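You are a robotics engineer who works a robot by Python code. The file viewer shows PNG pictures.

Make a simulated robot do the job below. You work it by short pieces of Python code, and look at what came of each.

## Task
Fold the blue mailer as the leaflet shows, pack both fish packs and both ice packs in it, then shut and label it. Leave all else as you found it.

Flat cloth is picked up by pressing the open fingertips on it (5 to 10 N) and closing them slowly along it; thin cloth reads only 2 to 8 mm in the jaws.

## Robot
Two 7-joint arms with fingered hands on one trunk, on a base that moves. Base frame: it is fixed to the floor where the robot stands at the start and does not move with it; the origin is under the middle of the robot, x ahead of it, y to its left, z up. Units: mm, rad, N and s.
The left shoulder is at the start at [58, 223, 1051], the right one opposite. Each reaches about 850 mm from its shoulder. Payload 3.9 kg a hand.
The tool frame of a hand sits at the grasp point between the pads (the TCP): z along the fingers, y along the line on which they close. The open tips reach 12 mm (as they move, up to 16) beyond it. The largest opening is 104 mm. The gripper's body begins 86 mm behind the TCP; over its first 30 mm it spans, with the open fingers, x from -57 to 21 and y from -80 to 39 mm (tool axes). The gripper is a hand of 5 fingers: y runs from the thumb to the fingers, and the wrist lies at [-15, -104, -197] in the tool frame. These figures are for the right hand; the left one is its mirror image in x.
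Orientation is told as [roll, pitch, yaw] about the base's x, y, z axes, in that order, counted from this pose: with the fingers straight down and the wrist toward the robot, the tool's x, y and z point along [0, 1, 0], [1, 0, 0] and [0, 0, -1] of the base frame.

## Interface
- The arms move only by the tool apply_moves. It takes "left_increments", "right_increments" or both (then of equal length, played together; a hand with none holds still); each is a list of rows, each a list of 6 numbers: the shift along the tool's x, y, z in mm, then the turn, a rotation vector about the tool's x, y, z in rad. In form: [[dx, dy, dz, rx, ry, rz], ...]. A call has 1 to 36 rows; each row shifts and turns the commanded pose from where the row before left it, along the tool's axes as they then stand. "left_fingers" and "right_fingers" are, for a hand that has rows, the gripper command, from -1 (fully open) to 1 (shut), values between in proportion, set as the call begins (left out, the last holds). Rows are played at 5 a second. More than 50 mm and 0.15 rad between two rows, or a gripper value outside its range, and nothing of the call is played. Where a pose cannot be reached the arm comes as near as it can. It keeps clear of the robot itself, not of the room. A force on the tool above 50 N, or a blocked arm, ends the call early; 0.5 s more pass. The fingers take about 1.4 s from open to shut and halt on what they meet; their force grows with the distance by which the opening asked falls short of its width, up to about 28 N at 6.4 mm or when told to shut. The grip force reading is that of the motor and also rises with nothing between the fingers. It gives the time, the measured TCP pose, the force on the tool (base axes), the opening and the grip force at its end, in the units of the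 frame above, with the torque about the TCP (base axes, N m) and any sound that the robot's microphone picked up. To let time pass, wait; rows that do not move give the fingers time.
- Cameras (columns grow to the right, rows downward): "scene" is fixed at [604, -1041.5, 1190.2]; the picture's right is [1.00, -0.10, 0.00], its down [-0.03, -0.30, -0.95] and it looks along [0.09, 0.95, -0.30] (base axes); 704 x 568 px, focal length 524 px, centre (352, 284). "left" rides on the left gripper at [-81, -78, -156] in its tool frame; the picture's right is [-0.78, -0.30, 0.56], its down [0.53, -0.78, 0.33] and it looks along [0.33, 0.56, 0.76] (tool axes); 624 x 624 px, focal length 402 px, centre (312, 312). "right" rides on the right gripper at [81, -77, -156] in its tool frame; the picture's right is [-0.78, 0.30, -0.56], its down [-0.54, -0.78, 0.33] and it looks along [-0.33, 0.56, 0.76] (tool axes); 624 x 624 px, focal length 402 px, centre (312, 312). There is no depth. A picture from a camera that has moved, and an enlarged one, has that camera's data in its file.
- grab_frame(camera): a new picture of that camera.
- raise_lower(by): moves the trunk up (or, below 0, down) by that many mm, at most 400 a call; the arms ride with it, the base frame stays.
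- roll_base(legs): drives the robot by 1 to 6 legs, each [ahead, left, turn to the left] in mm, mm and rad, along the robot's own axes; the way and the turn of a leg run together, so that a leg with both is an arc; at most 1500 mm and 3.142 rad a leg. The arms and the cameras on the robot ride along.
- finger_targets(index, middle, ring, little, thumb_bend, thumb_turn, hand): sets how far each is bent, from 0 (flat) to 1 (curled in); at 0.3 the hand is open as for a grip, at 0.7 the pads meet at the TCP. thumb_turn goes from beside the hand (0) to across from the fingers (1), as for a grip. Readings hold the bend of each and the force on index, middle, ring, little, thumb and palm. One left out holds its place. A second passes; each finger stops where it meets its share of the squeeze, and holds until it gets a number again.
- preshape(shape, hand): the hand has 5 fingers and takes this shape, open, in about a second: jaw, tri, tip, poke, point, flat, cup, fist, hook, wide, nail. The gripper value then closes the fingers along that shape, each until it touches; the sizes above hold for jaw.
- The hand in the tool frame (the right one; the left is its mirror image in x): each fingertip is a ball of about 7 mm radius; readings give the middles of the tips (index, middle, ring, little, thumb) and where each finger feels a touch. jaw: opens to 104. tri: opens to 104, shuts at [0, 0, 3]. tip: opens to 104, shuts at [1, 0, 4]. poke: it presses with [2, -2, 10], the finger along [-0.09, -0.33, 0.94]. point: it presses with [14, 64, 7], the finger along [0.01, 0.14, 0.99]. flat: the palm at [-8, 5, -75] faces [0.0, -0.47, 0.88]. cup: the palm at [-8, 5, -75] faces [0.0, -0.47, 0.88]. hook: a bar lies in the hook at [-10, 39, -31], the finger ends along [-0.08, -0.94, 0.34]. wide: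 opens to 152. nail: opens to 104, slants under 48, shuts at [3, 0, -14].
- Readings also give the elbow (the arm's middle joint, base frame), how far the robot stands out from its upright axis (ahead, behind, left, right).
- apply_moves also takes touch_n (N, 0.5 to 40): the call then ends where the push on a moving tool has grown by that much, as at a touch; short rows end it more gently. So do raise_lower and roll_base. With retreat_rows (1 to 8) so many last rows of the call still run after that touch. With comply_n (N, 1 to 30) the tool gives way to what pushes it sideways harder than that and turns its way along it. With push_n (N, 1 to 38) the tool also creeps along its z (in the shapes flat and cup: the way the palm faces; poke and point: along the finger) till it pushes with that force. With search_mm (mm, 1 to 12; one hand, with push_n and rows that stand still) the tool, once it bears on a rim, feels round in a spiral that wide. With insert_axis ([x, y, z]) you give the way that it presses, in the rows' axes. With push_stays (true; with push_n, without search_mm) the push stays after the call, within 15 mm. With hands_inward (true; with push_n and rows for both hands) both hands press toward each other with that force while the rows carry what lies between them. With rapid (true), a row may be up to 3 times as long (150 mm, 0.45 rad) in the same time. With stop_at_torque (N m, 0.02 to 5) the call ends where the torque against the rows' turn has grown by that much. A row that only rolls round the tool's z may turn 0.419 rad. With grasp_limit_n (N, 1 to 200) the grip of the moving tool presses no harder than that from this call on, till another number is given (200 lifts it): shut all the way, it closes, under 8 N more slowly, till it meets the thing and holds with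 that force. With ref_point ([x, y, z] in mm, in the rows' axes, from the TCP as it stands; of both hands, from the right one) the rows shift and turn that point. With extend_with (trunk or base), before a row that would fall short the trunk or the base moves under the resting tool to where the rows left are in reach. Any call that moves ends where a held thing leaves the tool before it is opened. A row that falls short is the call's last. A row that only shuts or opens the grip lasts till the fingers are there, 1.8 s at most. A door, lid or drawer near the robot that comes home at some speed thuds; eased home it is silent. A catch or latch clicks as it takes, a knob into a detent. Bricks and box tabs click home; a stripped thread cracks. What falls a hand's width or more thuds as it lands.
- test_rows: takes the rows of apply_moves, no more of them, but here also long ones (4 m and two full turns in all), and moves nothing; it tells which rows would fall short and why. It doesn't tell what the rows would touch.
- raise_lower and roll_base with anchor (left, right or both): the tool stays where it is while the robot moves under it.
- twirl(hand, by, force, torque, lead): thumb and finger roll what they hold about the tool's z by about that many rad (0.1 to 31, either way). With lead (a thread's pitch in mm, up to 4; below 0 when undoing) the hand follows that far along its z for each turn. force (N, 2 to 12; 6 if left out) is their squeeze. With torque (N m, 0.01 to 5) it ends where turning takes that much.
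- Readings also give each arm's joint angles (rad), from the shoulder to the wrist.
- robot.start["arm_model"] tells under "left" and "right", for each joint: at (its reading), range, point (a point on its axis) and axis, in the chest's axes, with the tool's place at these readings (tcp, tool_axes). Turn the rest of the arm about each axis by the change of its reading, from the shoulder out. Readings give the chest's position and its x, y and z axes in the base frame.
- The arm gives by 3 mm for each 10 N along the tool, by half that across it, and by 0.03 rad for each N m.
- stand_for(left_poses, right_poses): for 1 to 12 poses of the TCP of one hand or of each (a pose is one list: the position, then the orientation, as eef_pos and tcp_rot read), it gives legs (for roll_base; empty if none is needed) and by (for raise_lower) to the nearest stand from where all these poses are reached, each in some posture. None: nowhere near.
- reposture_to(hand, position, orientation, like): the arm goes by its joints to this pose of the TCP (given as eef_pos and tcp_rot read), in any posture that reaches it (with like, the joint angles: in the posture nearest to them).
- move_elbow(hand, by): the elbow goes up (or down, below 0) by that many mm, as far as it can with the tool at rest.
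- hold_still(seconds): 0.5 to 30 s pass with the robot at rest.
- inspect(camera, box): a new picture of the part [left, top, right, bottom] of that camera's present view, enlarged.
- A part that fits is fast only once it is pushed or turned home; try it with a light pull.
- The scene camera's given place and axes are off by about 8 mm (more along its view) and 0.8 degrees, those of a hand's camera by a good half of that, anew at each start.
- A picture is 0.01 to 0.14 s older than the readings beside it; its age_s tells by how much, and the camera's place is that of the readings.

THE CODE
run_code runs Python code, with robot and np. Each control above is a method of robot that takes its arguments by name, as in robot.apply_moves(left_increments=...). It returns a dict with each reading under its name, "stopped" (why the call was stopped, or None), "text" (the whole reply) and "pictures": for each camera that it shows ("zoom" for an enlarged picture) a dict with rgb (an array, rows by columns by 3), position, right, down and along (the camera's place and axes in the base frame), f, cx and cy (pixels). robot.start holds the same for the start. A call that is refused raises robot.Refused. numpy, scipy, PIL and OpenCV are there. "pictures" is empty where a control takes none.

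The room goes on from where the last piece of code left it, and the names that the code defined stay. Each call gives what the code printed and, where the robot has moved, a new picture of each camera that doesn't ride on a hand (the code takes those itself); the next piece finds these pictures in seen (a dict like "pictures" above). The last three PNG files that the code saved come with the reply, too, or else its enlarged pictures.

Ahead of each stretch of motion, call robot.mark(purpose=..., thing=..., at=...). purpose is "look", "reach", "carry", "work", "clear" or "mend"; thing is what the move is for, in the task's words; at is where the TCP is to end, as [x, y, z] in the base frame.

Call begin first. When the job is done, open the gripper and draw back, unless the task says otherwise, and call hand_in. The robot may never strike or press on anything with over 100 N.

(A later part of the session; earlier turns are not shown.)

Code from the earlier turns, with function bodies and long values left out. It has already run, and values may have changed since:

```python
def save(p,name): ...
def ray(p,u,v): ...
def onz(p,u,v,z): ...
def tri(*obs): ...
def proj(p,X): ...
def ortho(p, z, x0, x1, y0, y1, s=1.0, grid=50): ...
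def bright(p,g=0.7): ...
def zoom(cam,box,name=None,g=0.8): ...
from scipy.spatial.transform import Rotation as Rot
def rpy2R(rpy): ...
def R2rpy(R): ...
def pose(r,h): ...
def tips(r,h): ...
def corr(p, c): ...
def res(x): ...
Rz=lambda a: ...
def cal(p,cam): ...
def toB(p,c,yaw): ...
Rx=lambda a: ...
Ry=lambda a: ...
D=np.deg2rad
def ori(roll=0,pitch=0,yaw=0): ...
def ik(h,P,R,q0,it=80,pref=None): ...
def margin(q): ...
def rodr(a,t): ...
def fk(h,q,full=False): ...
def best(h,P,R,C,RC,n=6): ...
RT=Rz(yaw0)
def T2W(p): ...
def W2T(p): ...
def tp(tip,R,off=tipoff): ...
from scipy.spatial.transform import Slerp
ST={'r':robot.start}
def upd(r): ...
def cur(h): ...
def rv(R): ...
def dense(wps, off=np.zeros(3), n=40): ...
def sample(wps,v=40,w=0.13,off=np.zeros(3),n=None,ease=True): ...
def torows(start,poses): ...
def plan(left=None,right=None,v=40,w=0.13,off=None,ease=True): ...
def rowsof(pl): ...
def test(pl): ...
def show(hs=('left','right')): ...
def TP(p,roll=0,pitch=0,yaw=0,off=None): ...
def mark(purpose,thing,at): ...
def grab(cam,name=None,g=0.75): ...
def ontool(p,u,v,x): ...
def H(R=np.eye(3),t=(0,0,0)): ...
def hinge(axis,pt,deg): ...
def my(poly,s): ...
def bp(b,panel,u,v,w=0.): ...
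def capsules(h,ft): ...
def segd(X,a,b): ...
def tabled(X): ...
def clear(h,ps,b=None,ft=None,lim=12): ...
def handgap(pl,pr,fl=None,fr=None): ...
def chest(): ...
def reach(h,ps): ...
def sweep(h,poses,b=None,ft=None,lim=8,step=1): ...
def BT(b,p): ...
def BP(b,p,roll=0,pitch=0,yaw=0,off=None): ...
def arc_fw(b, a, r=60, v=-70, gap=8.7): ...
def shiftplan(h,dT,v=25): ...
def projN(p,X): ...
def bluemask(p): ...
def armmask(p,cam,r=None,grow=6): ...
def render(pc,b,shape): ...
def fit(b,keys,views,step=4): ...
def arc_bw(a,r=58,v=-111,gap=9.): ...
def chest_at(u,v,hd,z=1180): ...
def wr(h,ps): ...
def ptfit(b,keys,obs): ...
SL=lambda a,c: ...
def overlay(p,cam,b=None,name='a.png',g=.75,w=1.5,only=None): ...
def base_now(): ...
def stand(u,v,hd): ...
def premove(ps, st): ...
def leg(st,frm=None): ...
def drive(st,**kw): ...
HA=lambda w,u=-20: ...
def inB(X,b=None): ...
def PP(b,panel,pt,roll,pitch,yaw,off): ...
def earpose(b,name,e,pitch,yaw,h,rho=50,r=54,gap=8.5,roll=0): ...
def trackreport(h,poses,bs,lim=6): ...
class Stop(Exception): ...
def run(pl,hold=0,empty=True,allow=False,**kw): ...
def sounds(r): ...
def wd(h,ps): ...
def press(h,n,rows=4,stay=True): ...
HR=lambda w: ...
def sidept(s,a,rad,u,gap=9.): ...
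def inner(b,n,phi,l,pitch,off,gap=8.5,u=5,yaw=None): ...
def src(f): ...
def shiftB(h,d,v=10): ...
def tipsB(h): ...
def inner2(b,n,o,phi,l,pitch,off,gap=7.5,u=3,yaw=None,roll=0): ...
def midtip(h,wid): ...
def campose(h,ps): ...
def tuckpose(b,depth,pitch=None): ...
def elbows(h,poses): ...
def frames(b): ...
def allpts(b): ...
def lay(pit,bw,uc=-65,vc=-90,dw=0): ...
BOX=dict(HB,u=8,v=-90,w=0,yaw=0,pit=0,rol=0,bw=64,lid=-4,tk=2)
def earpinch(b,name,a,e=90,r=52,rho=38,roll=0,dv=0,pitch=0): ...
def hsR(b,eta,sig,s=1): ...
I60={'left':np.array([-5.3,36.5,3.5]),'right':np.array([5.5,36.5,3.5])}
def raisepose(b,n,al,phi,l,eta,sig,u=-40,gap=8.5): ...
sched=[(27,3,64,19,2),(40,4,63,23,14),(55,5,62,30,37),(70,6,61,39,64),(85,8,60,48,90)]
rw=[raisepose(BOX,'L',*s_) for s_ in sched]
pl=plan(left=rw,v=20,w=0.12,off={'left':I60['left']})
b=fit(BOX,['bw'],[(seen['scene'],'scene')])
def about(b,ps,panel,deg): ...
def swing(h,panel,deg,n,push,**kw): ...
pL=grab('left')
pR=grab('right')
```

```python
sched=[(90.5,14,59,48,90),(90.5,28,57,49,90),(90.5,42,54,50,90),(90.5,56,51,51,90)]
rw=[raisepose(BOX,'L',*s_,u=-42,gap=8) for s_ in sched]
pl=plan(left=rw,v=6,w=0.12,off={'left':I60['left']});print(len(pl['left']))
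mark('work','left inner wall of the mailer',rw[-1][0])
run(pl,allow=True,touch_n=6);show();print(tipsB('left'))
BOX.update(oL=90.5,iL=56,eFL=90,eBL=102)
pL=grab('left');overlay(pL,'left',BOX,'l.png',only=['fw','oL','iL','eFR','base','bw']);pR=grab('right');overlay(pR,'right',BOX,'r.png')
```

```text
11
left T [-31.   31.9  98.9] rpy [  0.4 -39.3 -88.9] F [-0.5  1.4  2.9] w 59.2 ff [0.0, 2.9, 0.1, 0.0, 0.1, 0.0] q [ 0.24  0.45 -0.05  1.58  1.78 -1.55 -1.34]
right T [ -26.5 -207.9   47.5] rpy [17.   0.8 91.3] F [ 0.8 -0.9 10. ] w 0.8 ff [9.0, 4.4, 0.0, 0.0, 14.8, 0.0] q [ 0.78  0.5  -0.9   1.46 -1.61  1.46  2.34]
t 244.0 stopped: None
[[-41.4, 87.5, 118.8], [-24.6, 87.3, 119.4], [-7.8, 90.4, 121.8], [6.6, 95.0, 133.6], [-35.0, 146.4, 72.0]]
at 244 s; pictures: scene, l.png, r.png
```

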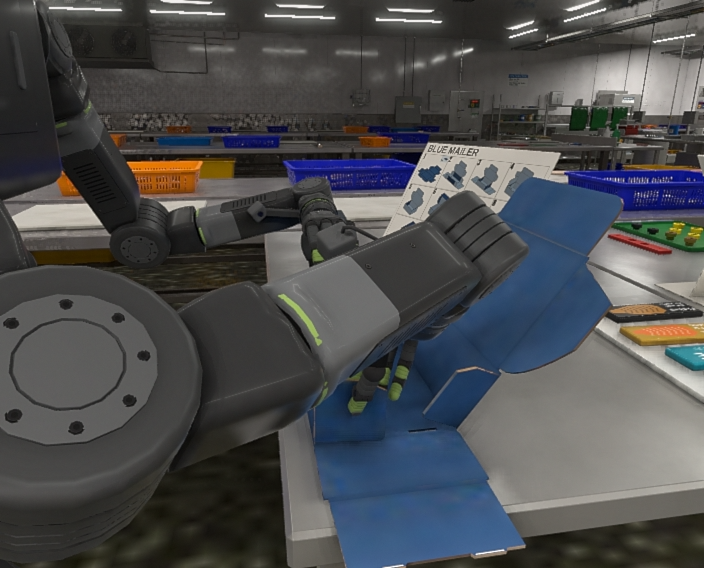

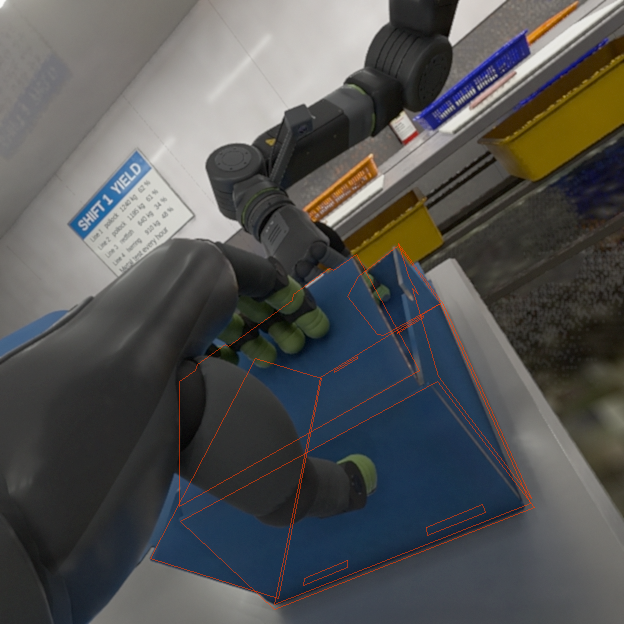

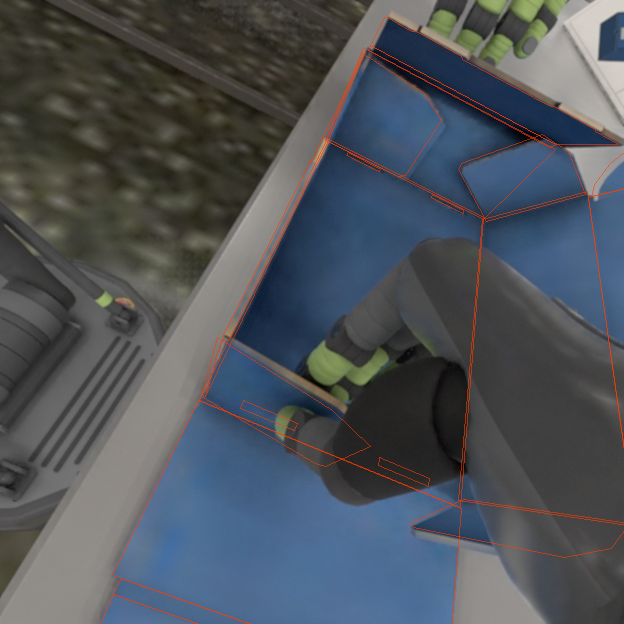

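```python
sched=[(90.5,66,49,51.5,90),(90.5,78,47,52,90)]
rw=[raisepose(BOX,'L',*s_,u=-42,gap=8) for s_ in sched]
pl=plan(left=rw,v=3,w=0.12,off={'left':I60['left']},ease=False);print(len(pl['left']))
run(pl,allow=True,touch_n=3.5);show();print(tipsB('left'))
BOX.update(iL=72,eBL=110)
pL=grab('left');overlay(pL,'left',BOX,'l.png',only=['fw','oL','iL','eFR','base','bw']);pR=grab('right');overlay(pR,'right',BOX,'r.png')
z1=zoom('right',[350,0,624,250],'z1.png',0.6)
```

```text
7
  > stopped in row 6 (left hand): the force on the tool changed by as much as was asked; the commanded pose now lies on the row's line, as far along as the tool got
left T [-32.6  28.3  90.3] rpy [  0.5 -38.4 -88.4] F [-0.3  0.6  3.1] w 59.2 ff [0.0, 3.0, 0.0, 0.0, 0.1, 0.0] q [ 0.23  0.45 -0.06  1.58  1.76 -1.53 -1.35]
right T [ -26.  -207.5   47.1] rpy [17.   0.8 91.1] F [ 1.6 -0.2  9.1] w 0.0 ff [14.2, 3.9, 0.0, 0.0, 17.9, 0.1] q [ 0.78  0.5  -0.9   1.46 -1.61  1.46  2.34]
t 245.8 stopped: stopped in row 6 (left hand): the force on the tool changed by as much as was asked; the commanded pose now lies on the row's line, as far along as the tool got
[[-42.9, 83.6, 109.7], [-25.1, 83.9, 109.9], [-9.3, 86.7, 112.8], [5.0, 91.3, 124.6], [-37.0, 143.3, 63.9]]
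at 246 s; pictures: scene, l.png, r.png, z1.png
```

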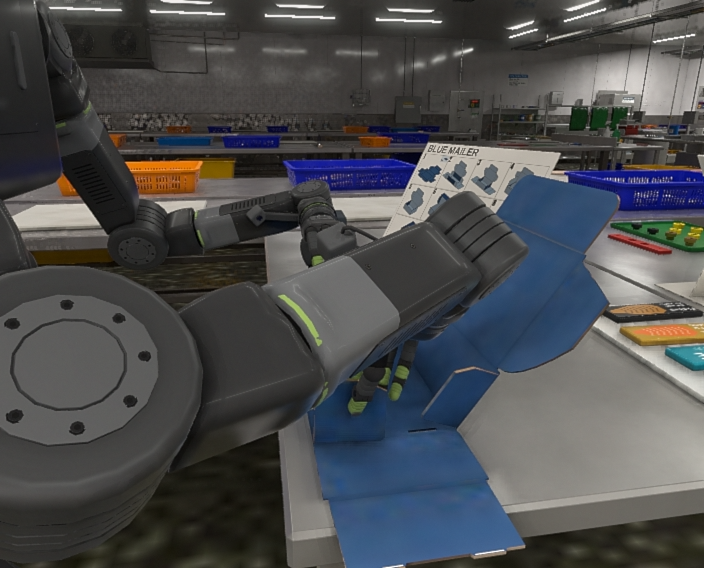

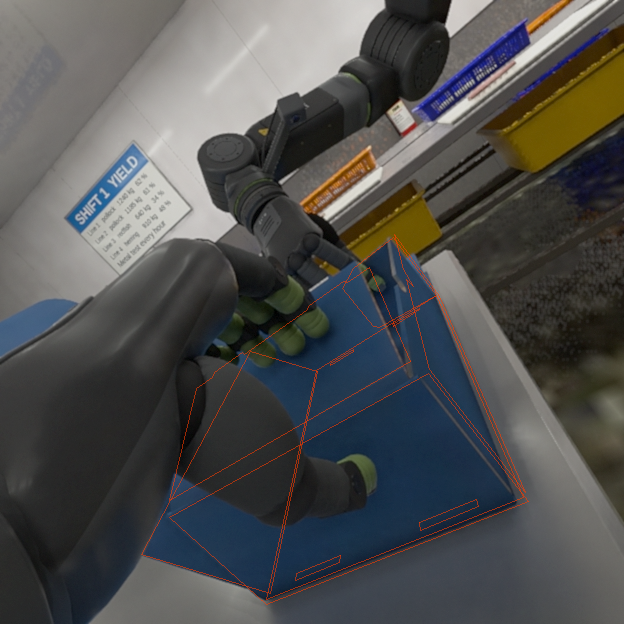

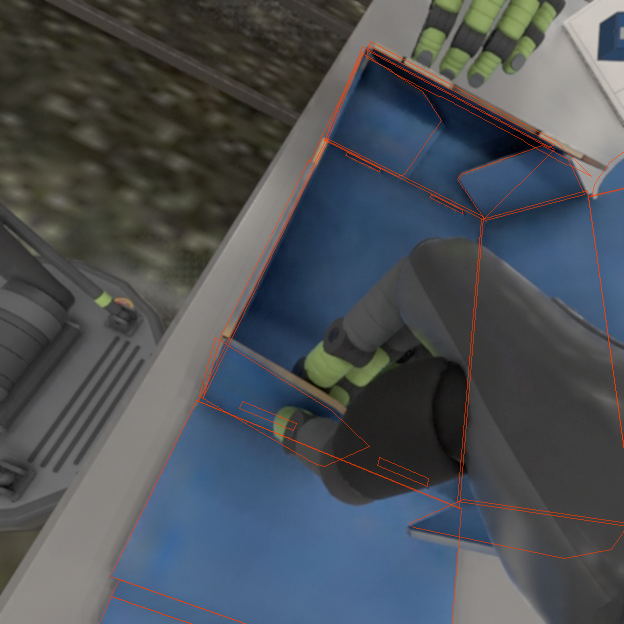

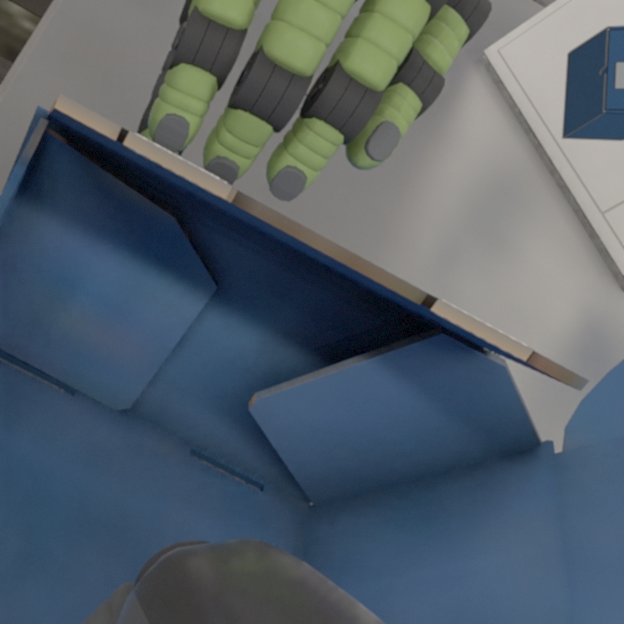

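```python
obs=[(pR,'right','eBR',(87,-199.5,0),(413,528)),(pR,'right','bw',(161,124,0),(589,196)),(pR,'right','base',(80,127.5,1.5),(486,219)),(pR,'right','oR',(-81,-209,1.5),(113,577)),(pR,'right','fw',(-160.5,124,0),(366,48)),(pR,'right','fw',(-160.5,-124,0),(225,337)),(pR,'right','iL',(73.7,294.5,0),(607,168)),(pR,'right','eBL',(87,199.5,0),(460,178)),
(seen['scene'],'scene','iR',(73.7,-294.5,1.5),(524,547)),(seen['scene'],'scene','base',(42.3,-120.6,1.5),(421,431)),(seen['scene'],'scene','eBR',(87,-199.5,0),(423,414)),(seen['scene'],'scene','eBR',(143,-199.5,0),(454,374)),(seen['scene'],'scene','bw',(161,-124,0),(498,374)),(pL,'left','oL',(-81,127.5,-1.5),(522,503)),(pL,'left','oL',(81,127.5,-1.5),(268,599))]
b=ptfit(BOX,['u','v','yaw','fw','bw','eBR','eBL','iL'],obs);BOX.update(b)
def earpinch2(b,name,e,r=52,rho=46,tilt=30):
    su=-1 if name[1]=='F' else 1;sv=1 if name[2]=='L' else -1
    A=frames(dict(b,**{name:e}))[name];Rr=A[:3,0]*su;rh=A[:3,1]*sv
    y=A[:3,2];z=-(Rr*np.cos(D(tilt))+rh*np.sin(D(tilt)));R=np.stack([np.cross(y,z),y,z],1)
    return (A@np.array([su*(80+r),sv*(124+rho),0,1]))[:3]-R[:,2]*2,R
gB=earpinch2(BOX,'eBR',72)
FT50=[[5.5,31,4],[-11.3,31,4],[-27,32,-0.5],[-41.5,34,-12],[0,-33,3]];FT0=[[3,5,3],[-11,5,3],[-27,6,0],[-42,6,-12],[0,-8,2]]
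print(inB(gB[0]),np.rad2deg(R2rpy(RT.T@gB[1])).round(0),clear('right',gB,BOX,FT50,lim=15),clear('right',gB,dict(BOX,eBR=72),FT0,lim=15))
P,R=cur('right')
wps=[(P-R[:,2]*25+[0,0,22],R),(T2W(BT(BOX,(20,-138,122))),Slerp([0,1],Rot.from_matrix([R,gB[1]]))(0.7).as_matrix()),(gB[0]-gB[1][:,2]*45,gB[1]),gB]
pl=plan(right=wps,v=26);r=robot.test_rows(**rowsof(pl));print(len(pl['right']),r['text'][:100]);sweep('right',pl['right'],dict(BOX,fw=78,eFR=68),FT50,lim=10)
pl2=plan(right=wps+[about(BOX,gB,'bw',d) for d in (18,35)],v=40);print(robot.test_rows(**rowsof(pl2))['text'][:100])
print('left vs upright lid',clear('left',cur('left'),dict(BOX,bw=92,lid=2),lim=30))
```

```text
ptfit {'u': 8.9, 'v': -86.8, 'yaw': 1.3, 'fw': 91.0, 'bw': 55.2, 'eBR': 66.0, 'eBL': 111.5, 'iL': 65.3} [-1.  1.  1. -2. -0.  0. -2.  1.  2.  5. -1. -0. -1. -1.  2. -0.  2. -1.  2. -1. -1. -0.  0. -3.  2. -1.  2.  1. -3.  4.]
[  74.  -138.5   67.9] [  3. -10. 106.] {} {'index3-eBR': -3.3, 'middle3-eBR': -3.2, 'ring3-eBR': -2.5, 'thumb3-eBR': -1.3, 'little3-eBR': 1.1, 'index2-eBR': 2.7, 'thumb2-eBR': 6.2, 'little3-dR': 9.3, 'little3-bw': 9.7, 'little3-lid': 10.8, 'middle2-eBR': 11.2, 'ring2-eBR': 11.7, 'little2-eBR': 13.9, 'index1-eBR': 14.4}
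10 every row is in reach
right fingertips at the last pose, as now bent (base frame): [[768.0, -557.0, 
 clearance right {'thumb3-eFR': (-4.6, 1), 'thumb2-eFR': (-3.6, 0)}
every row is in reach
right fingertips at the last pose, as now bent (base frame): [[731.0, -560.0, 
left vs upright lid {'index3-iL': -1.6, 'middle3-iL': -1.0, 'ring3-iL': 2.4, 'thumb3-oL': 7.8, 'thumb3-eFL': 10.6, 'thumb3-sL': 14.0, 'index2-iL': 14.2, 'little3-iL': 15.0, 'middle2-iL': 16.7, 'thumb3-iL': 19.8, 'ring2-iL': 19.9, 'thumb2-oL': 21.3, 'thumb2-sL': 21.4, 'thumb2-eFL': 24.3, 'thumb2-iL': 25.4, 'little2-iL': 28.1}
at 246 s; pictures: scene
```

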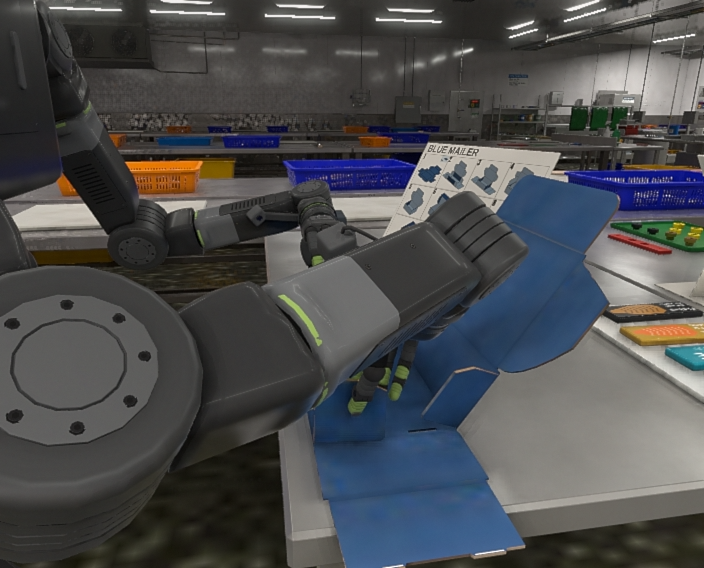

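```python
press('left',6,rows=4);show(['left']);print(tipsB('left'))
mark('clear','right front ear of the mailer',cur('right')[0]+[0,0,60])
r=upd(robot.apply_moves(right_increments=[[0]*6],right_fingers=0.0));sounds(r);show()
pL=grab('left');overlay(pL,'left',BOX,'l.png',only=['fw','oL','iL','eFR','base','bw']);pR=grab('right');overlay(pR,'right',BOX,'r.png')
```

```text
left T [-33.   28.8  89.6] rpy [  0.  -38.3 -88.2] F [-0.9  1.5  4.4] w 58.9 ff [0.0, 4.7, 0.0, 0.1, 0.1, 0.0] q [ 0.23  0.45 -0.07  1.58  1.76 -1.53 -1.34]
t 246.9 stopped: None
[[-45.1, 84.9, 108.9], [-27.4, 85.2, 108.8], [-11.5, 88.1, 111.8], [2.8, 92.6, 123.6], [-39.7, 144.6, 63.2]]
left T [-32.8  28.4  88.7] rpy [  0.1 -38.4 -88.2] F [-0.7  1.5  6.6] w 59.5 ff [0.0, 6.0, 0.1, 0.0, 0.0, 0.1] q [ 0.22  0.45 -0.06  1.58  1.76 -1.53 -1.35]
right T [ -26.6 -209.6   42.6] rpy [17.   0.9 91.2] F [ 0.9 -1.  -0.3] w 56.8 ff [0.0, 0.0, 0.1, 0.0, 0.2, 0.0] q [ 0.77  0.51 -0.9   1.46 -1.61  1.46  2.32]
t 249.4 stopped: None
at 249 s; pictures: scene, l.png, r.png
```

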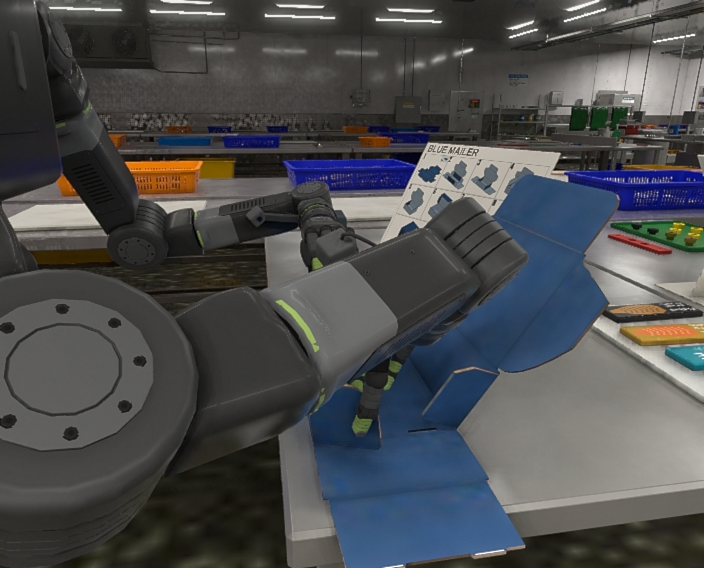

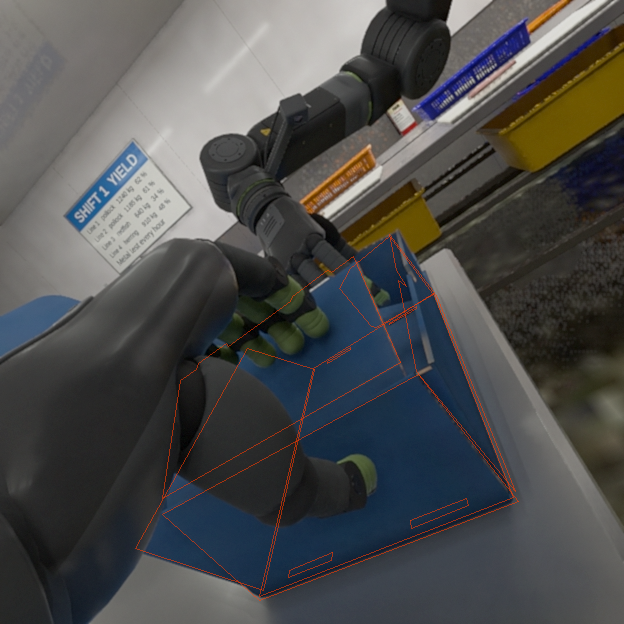

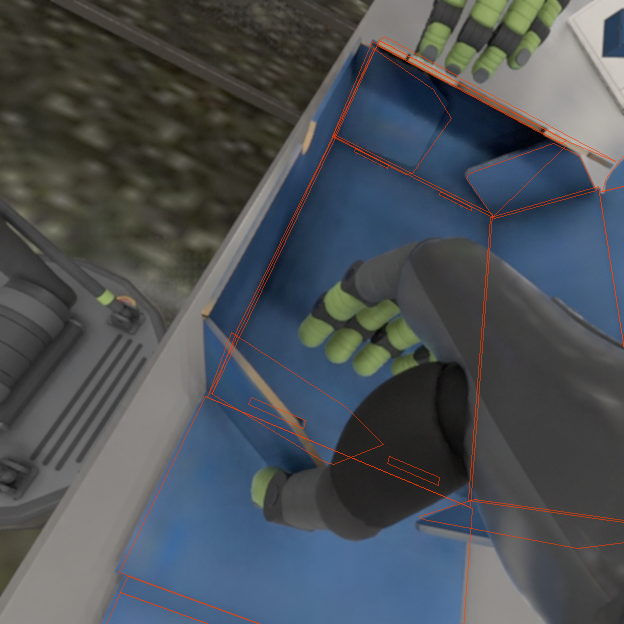

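```python
BOX.update(fw=82,eFR=55,iL=69)
gB=earpinch2(BOX,'eBR',68)
P,R=cur('right')
wps=[(P-R[:,2]*28+[0,0,24]+RT@np.array([0,-8,0]),R),(T2W(BT(BOX,(22,-143,122))),Slerp([0,1],Rot.from_matrix([R,gB[1]]))(0.7).as_matrix()),(gB[0]-gB[1][:,2]*45,gB[1]),gB]
pl=plan(right=wps,v=26);sweep('right',pl['right'],BOX,None,lim=8)
mark('reach','right back ear of the mailer',gB[0])
run(pl,empty=False)
r=upd(robot.apply_moves(right_increments=[[0]*6],right_fingers=1.0,grasp_limit_n=20));sounds(r);show()
Fi=np.linalg.inv(frames(dict(BOX,eBR=68))['eBR']);print([(Fi@np.r_[t,1])[:3].round(1) for t in tips(ST['r'],'right')])
pL=grab('left');overlay(pL,'left',BOX,'l.png',only=['fw','oL','iL','eFR','base','bw']);pR=grab('right');overlay(pR,'right',dict(BOX,eBR=68),'r.png')
```

```text
clearance right {'thumb2-eFR': (-8.6, 0), 'thumb3-eFR': (-6.7, 0)}
left T [-33.6  27.9  85.7] rpy [  0.  -38.3 -88.2] F [-1.2 -0.7  4.5] w 59.3 ff [0.0, 3.9, 0.0, 0.0, 0.1, 0.0] q [ 0.22  0.45 -0.07  1.58  1.76 -1.53 -1.35]
right T [  88.8 -227.6   67.7] rpy [  2.8 -12.5 109.7] F [0.1 1.1 0.8] w 0.0 ff [11.8, 4.5, 2.6, 0.1, 17.6, 0.0] q [ 1.02  0.3  -0.84  0.78 -1.45  1.62  1.53]
t 254.7 stopped: None
[array([ 128.2, -174.6,    0.4]), array([ 138.3, -159.2,    2.4]), array([ 148.6, -147. ,    3.1]), array([ 166.8, -140.6,    0.8]), array([ 133.4, -169.5,  -11.8])]
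at 255 s; pictures: scene, l.png, r.png
```

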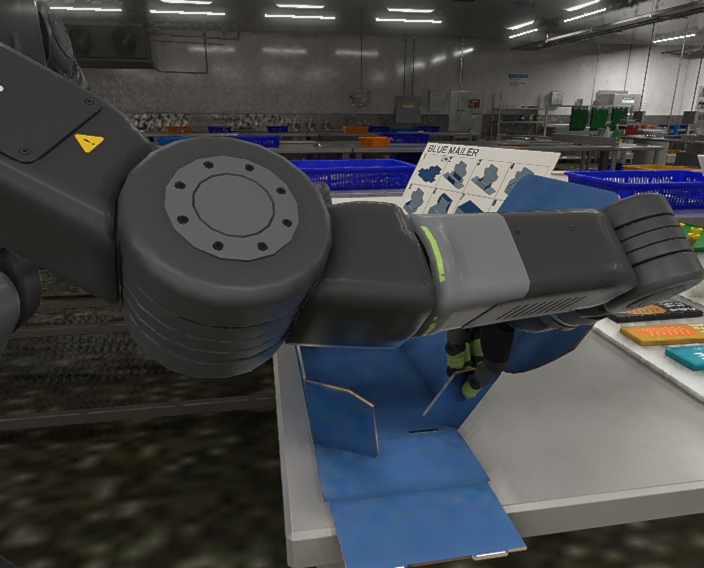

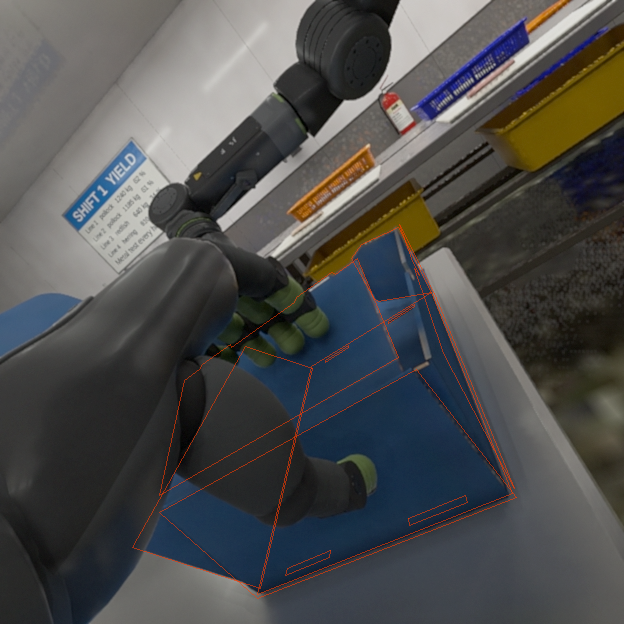

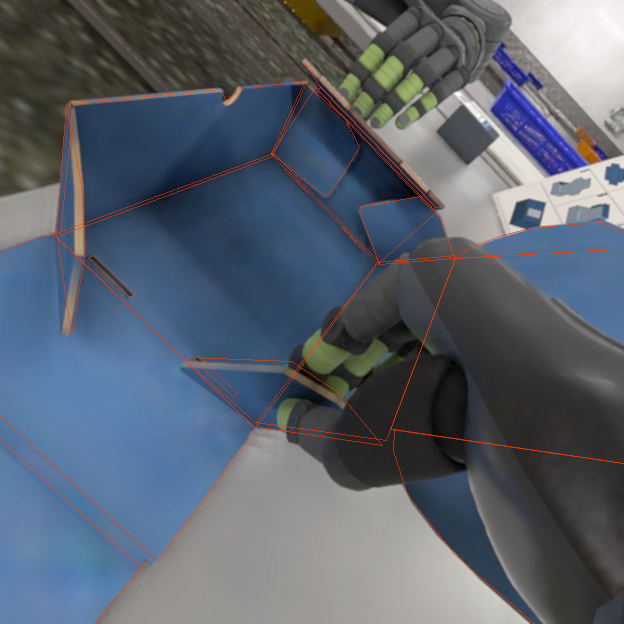

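```python
BOX.update(iL=73,eBR=62)
mark('work','back wall of the mailer',about(BOX,cur('right'),'bw',35)[0])
press('right',5,rows=2)
swing('right','bw',18,5,5,push_stays=True);show();print(tipsB('left'))
BOX.update(bw=73,eBL=100)
pR=grab('right');overlay(pR,'right',BOX,'r.png')
```

```text
left T [-32.7  28.3  81.5] rpy [  0.1 -38.2 -88.2] F [1.7 1.1 4.4] w 59.1 ff [0.1, 3.8, 0.0, 0.1, 0.0, 0.0] q [ 0.22  0.44 -0.07  1.57  1.75 -1.53 -1.36]
right T [  67.6 -229.1   64.1] rpy [-14.1  -6.2 112.6] F [-1.   1.   3.4] w 0.0 ff [12.8, 4.8, 3.1, 0.0, 18.8, 0.0] q [ 0.82  0.51 -0.81  1.31 -1.54  1.37  1.58]
t 257.2 stopped: None
[[-44.8, 84.3, 100.8], [-28.3, 85.1, 100.0], [-11.2, 87.5, 103.7], [3.1, 92.1, 115.5], [-39.5, 144.1, 55.2]]
at 257 s; pictures: scene, r.png
```

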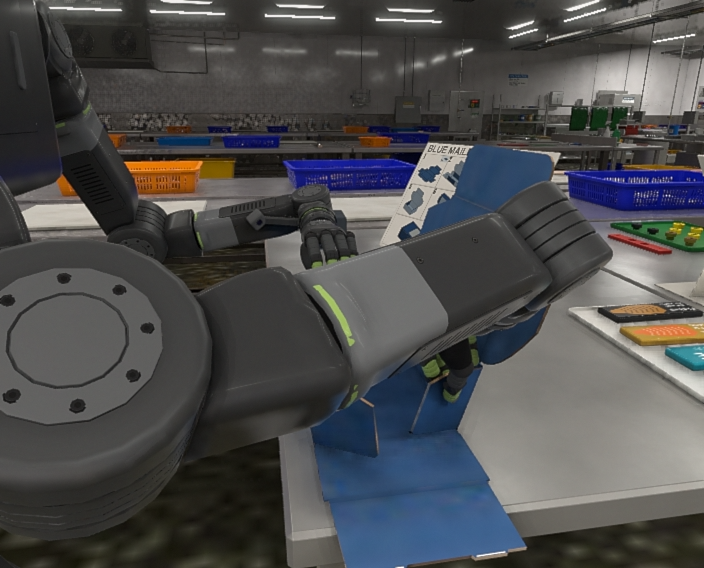

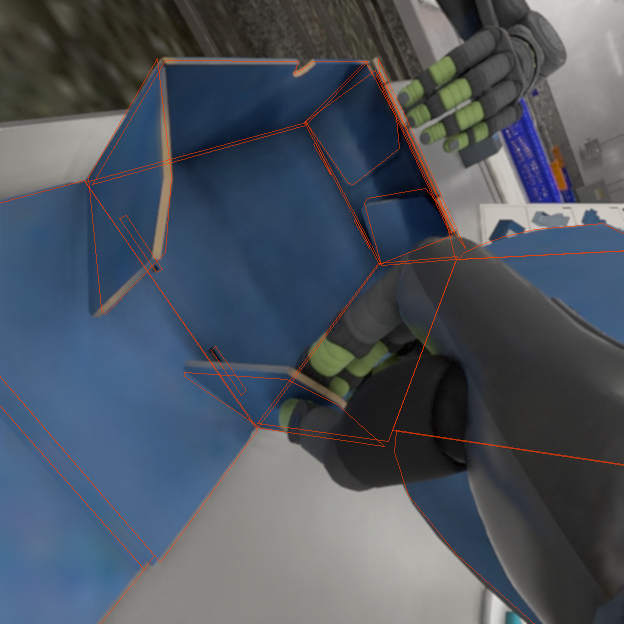

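```python
swing('right','bw',17,4,4,push_stays=True)
press('right',9,rows=3);show();print(tipsB('left'))
BOX.update(bw=90,eBL=90,iL=88)
pR=grab('right');overlay(pR,'right',BOX,'r.png');pL=grab('left');overlay(pL,'left',BOX,'l.png',only=['fw','oL','iL','eFR','base','bw'])
z1=zoom('right',[300,20,500,300],'z1.png',0.6)
```

```text
left T [-33.1  26.8  75.3] rpy [  0.1 -38.  -88. ] F [ 0.7 -0.4  3.2] w 59.5 ff [0.0, 2.9, 0.0, 0.1, 0.1, 0.1] q [ 0.22  0.44 -0.08  1.55  1.75 -1.53 -1.39]
right T [  48.9 -227.6   55.2] rpy [-30.4   0.2 113.5] F [-2.8  0.1  6.3] w 0.0 ff [13.3, 4.4, 3.1, 0.1, 19.5, 0.1] q [ 0.64  0.65 -0.79  1.63 -1.69  1.1   1.52]
t 259.5 stopped: None
[[-45.2, 82.8, 94.5], [-28.7, 82.6, 95.5], [-11.6, 86.1, 97.5], [2.7, 90.7, 109.3], [-40.0, 142.7, 49.0]]
at 260 s; pictures: scene, r.png, l.png, z1.png
```

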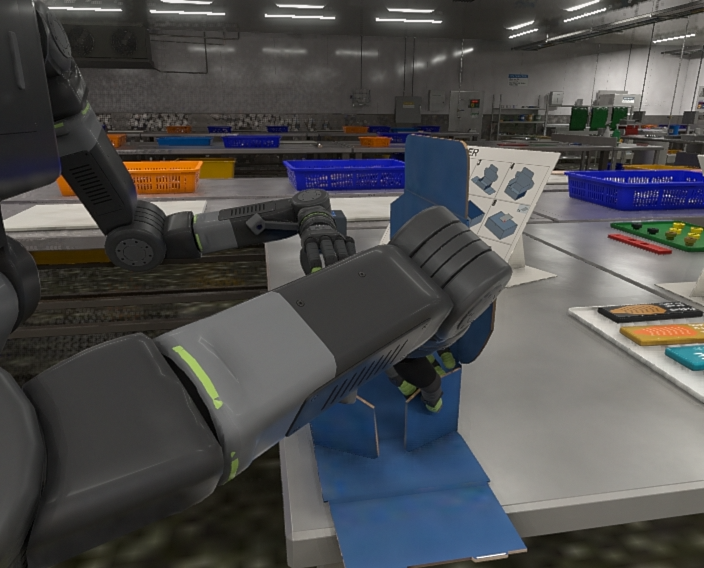

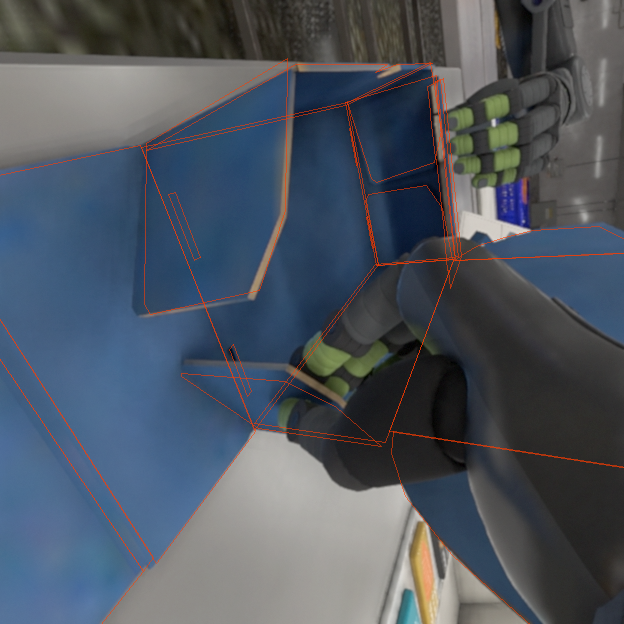

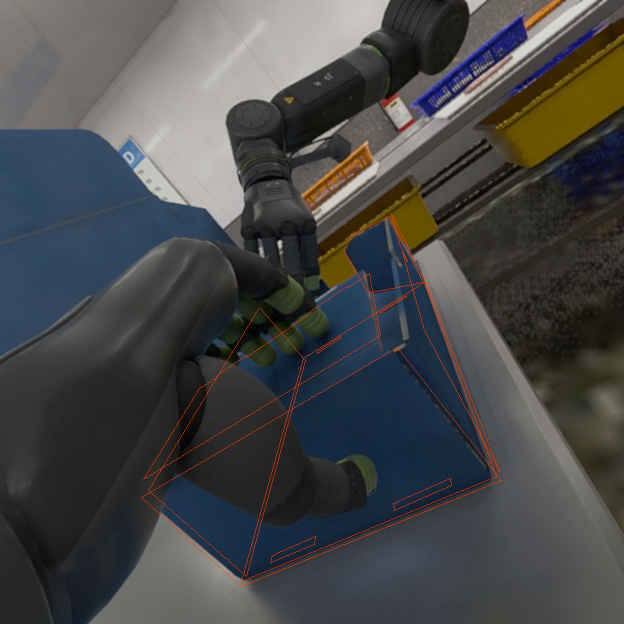

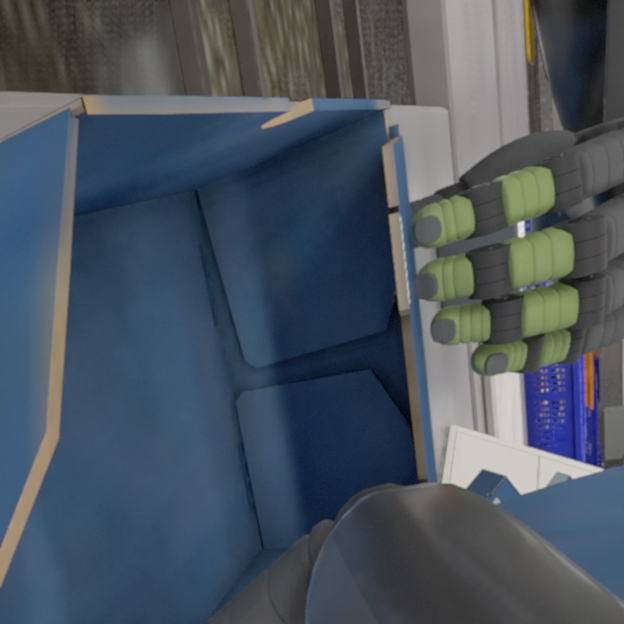

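```python
obs=[(pL,'left','oL',(-81,127.5,-1.5),(497,481)),(pL,'left','oL',(81,127.5,-1.5),(244,582)),(pR,'right','base',(80,127.5,1.5),(377,265)),(pR,'right','base',(-80,127.5,1.5),(347,104)),(pR,'right','base',(80,-127.5,1.5),(254,428)),(pR,'right','oR',(81,-209,1.5),(149,568))]
b=ptfit(BOX,['u','v','yaw'],obs);BOX.update(b)
def rollpose(b,n,phi,l,wt,u=-39,gap=8.3,tg=8.6,o=90):
    s=1 if n=='L' else -1
    f=inB(bp(dict(b,**{'o'+n:o,'i'+n:phi}),'i'+n,u,s*(212+l),-gap),b)
    t=np.array([u,s*(127.5+tg),wt]);d=f-t;pit=-np.rad2deg(np.arctan2(d[2],-s*d[1]));dist=np.linalg.norm(d)
    return BP(b,(f+t)/2,0,pit,-90*s,np.array([0,0,3.])),dist-14.5,pit
for a in ((100,42,50),(113,42,50),(124,42,49),(136,42,47),(160,42,44),(180,42,41)):
    p_,op,pit=rollpose(BOX,'L',*a);print(a,inB(p_[0]),round(op,1),round(pit,1))
print(inB(cur('left')[0]))
p1,op1,_=rollpose(BOX,'L',113,42,50);p2,op2,_=rollpose(BOX,'L',136,42,47)
mark('work','left inner wall of the mailer',rollpose(BOX,'L',180,42,41)[0][0])
run(plan(left=[p1],v=4,w=0.05,ease=False),left_fingers=float(1-op1/52),empty=True);show();print(tipsB('left'))
```

```text
ptfit {'u': 8.4, 'v': -88.9, 'yaw': 0.6} [ 2. -1. -2.  0.  1.  2.  1.  1. -3.  3.  0. -2.]
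(100, 42, 50) [-39.  111.3  70.1] 49.1 -33.5
(113, 42, 50) [-39.  111.1  65.5] 44.0 -25.8
(124, 42, 49) [-39.  111.7  61.2] 39.7 -20.2
(136, 42, 47) [-39.  113.3  56.3] 34.4 -15.2
(160, 42, 44) [-39.  118.6  48.5] 21.2 -4.8
(180, 42, 41) [-39.  124.6  43.9] 8.4 0.5
[-40.3 116.1  75.3]
left T [-33.3  22.6  66.9] rpy [  0.2 -26.  -89.7] F [-0.4 -1.2  4.3] w 45.5 ff [2.4, 1.8, 0.0, 0.1, 0.0, 0.0] q [ 0.27  0.48 -0.18  1.63  1.59 -1.51 -1.27]
right T [  48.8 -227.7   54.8] rpy [-30.6  -0.1 113.7] F [-4.6  0.4  8.1] w 0.0 ff [13.2, 5.4, 2.3, 0.1, 19.3, 0.1] q [ 0.64  0.65 -0.79  1.63 -1.69  1.1   1.51]
t 261.2 stopped: None
[[-46.9, 83.6, 76.2], [-30.3, 81.8, 77.4], [-11.8, 84.7, 80.4], [1.6, 88.4, 91.8], [-40.3, 137.7, 50.8]]
at 261 s; pictures: scene
```

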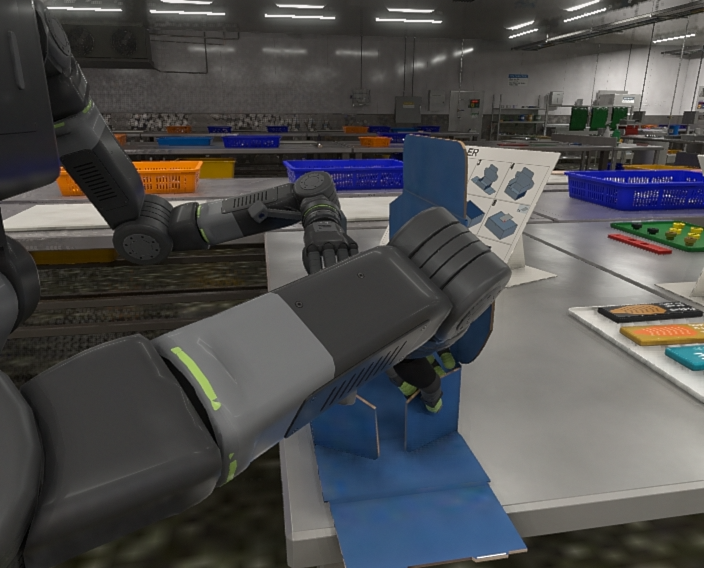

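```python
p2,op2,_=rollpose(BOX,'L',140,42,47)
run(plan(left=[p2],v=4,w=0.05,ease=False),left_fingers=float(1-op2/52),empty=True);show();print(tipsB('left'))
BOX.update(iL=140)
pR=grab('right');overlay(pR,'right',BOX,'r.png');pL=grab('left');overlay(pL,'left',BOX,'l.png',only=['fw','oL','iL','eFR','base','bw'])
```

```text
left T [-33.  24.  54.] rpy [ -0.1 -12.8 -89.4] F [0.1 0.4 4.7] w 34.3 ff [3.3, 0.4, 0.1, 0.0, 1.6, 0.1] q [ 0.33  0.51 -0.29  1.71  1.39 -1.51 -1.12]
right T [  48.1 -228.5   52.3] rpy [-30.7  -0.1 113.7] F [-4.3 -0.4  8.9] w 0.0 ff [14.0, 5.3, 2.0, 0.0, 20.2, 0.0] q [ 0.63  0.65 -0.79  1.63 -1.69  1.1   1.51]
t 262.9 stopped: None
[[-46.3, 88.0, 55.3], [-28.4, 86.7, 56.5], [-14.0, 90.2, 60.0], [3.0, 92.7, 71.1], [-41.1, 132.1, 47.1]]
at 263 s; pictures: scene, r.png, l.png
```

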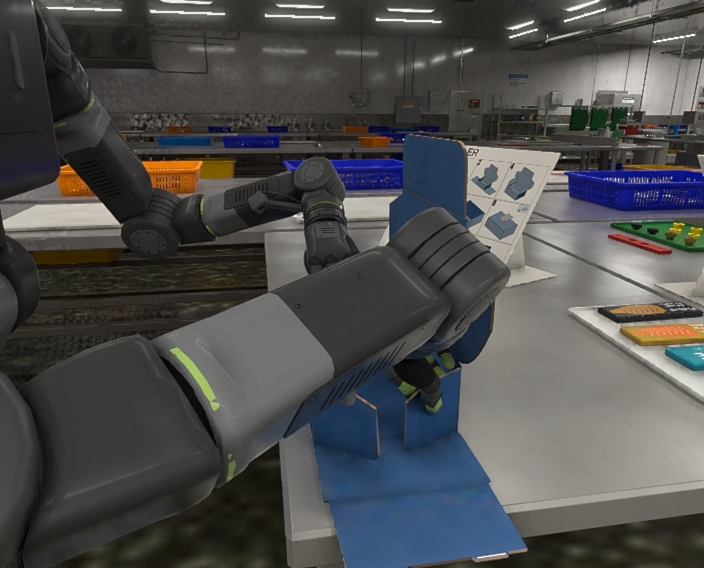

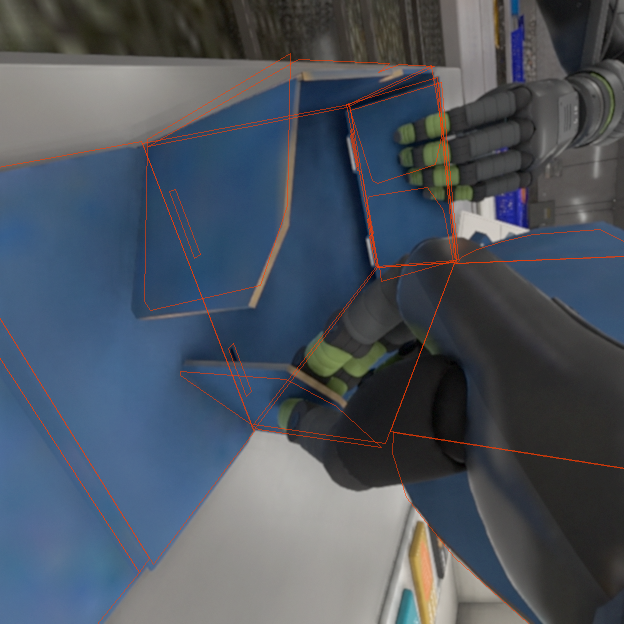

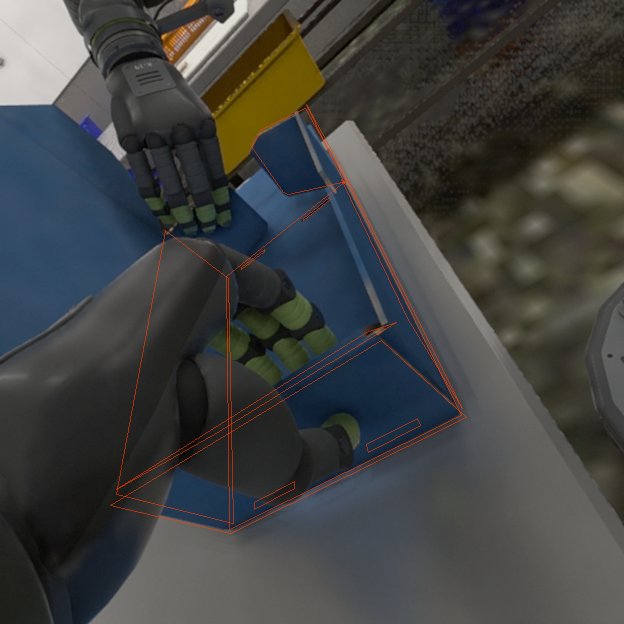

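```python
p3=BP(BOX,(-39,122.5,42),0,-1,-90,np.array([0,0,3.]))
r=run(plan(left=[p3],v=2.6,w=0.045,ease=False),left_fingers=1.0,grasp_limit_n=24,empty=True,hold=2);show();print(tipsB('left'))
BOX.update(iL=180,fw=90)
pR=grab('right');overlay(pR,'right',BOX,'r.png');pL=grab('left');overlay(pL,'left',BOX,'l.png',only=['fw','oL','iL','eFR','base','bw'])
z1=zoom('right',[310,50,510,290],'z1.png',0.6)
```

```text
left T [-31.3  29.8  48.4] rpy [ -0.1  -1.3 -89.8] F [-3.6 -4.  11.3] w 23.7 ff [11.4, 4.4, 1.3, 0.0, 11.0, 0.1] q [ 0.4   0.52 -0.4   1.75  1.24 -1.56 -1.01]
right T [  48.5 -229.    52.3] rpy [-30.8   0.  113.4] F [-1.8  0.1  8. ] w 0.0 ff [14.1, 4.8, 1.6, 0.0, 19.7, 0.0] q [ 0.63  0.64 -0.79  1.63 -1.69  1.09  1.51]
t 265.0 stopped: None
[[-44.3, 100.7, 44.7], [-28.1, 100.0, 46.2], [-10.4, 100.4, 48.7], [4.1, 101.2, 60.9], [-39.0, 130.8, 47.5]]
at 265 s; pictures: scene, r.png, l.png, z1.png
```

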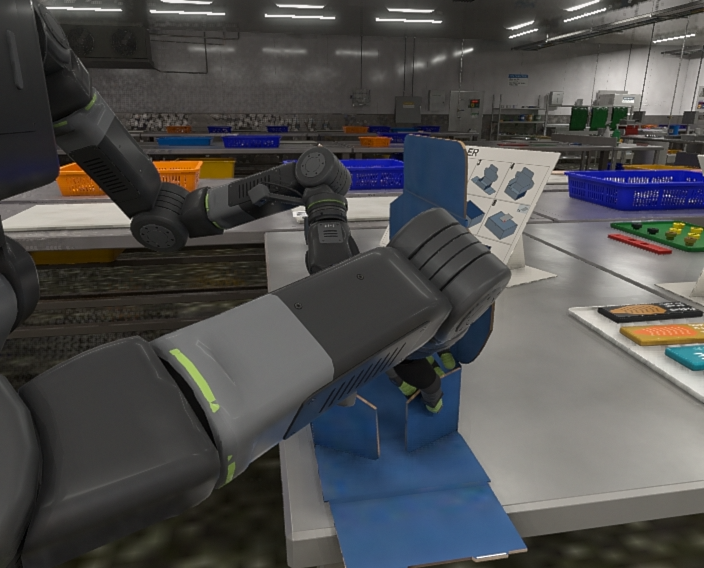

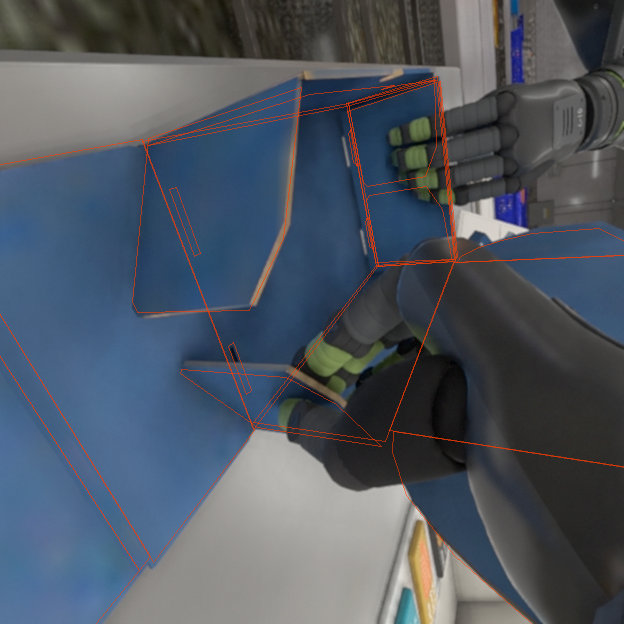

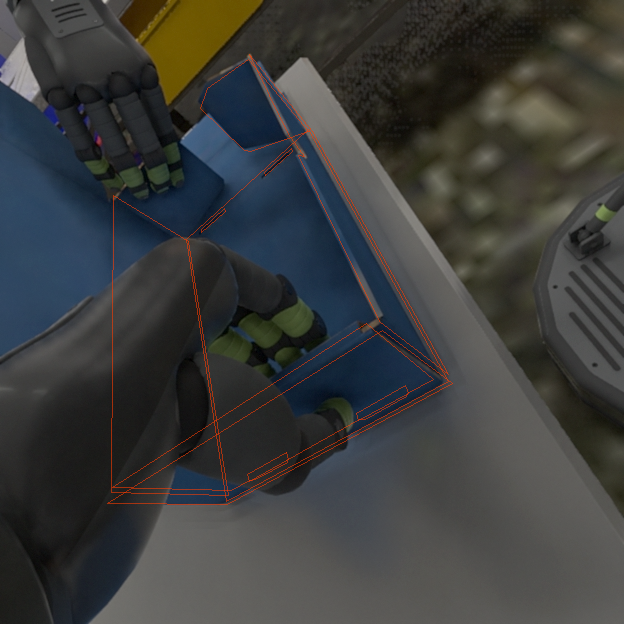

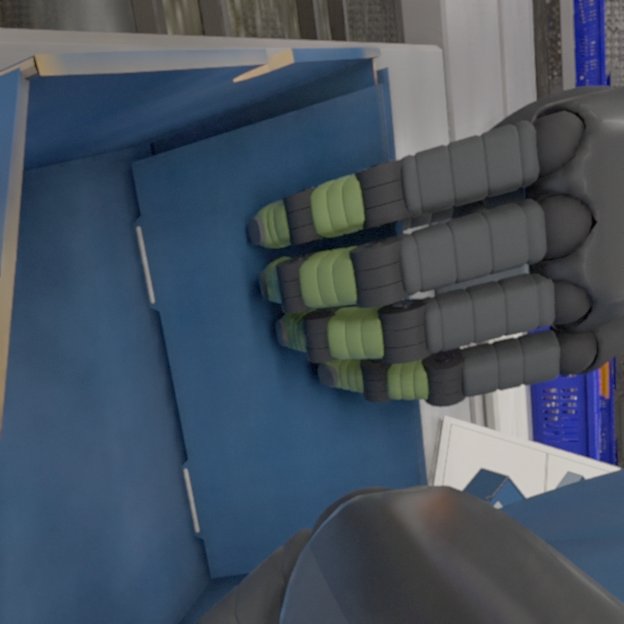

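```python
r=run(shiftB('left',(1.5,0,6),v=2),left_fingers=1.0,grasp_limit_n=200,empty=True,hold=4);show();print(tipsB('left'),ST['r']['left_finger_force'])
z1=zoom('right',[310,50,510,290],'z1.png',0.6)
```

```text
left T [-29.7  31.8  49.6] rpy [ -0.3  -0.9 -89.6] F [ 1.2 -2.6  1.2] w 18.7 ff [14.6, 7.1, 1.6, 0.0, 19.9, 0.0] q [ 0.41  0.52 -0.4   1.75  1.24 -1.57 -1.  ]
right T [  48.5 -227.9   52.7] rpy [-30.7   0.  113.7] F [-3.3  1.   9.4] w 0.0 ff [14.1, 5.2, 1.4, 0.0, 19.4, 0.1] q [ 0.63  0.64 -0.79  1.63 -1.69  1.1   1.51]
t 267.0 stopped: None
[[-42.7, 104.1, 47.3], [-25.5, 102.9, 46.9], [-10.0, 103.9, 49.7], [6.2, 104.8, 61.9], [-36.8, 131.9, 47.8]] 28.4
at 267 s; pictures: scene, z1.png
```

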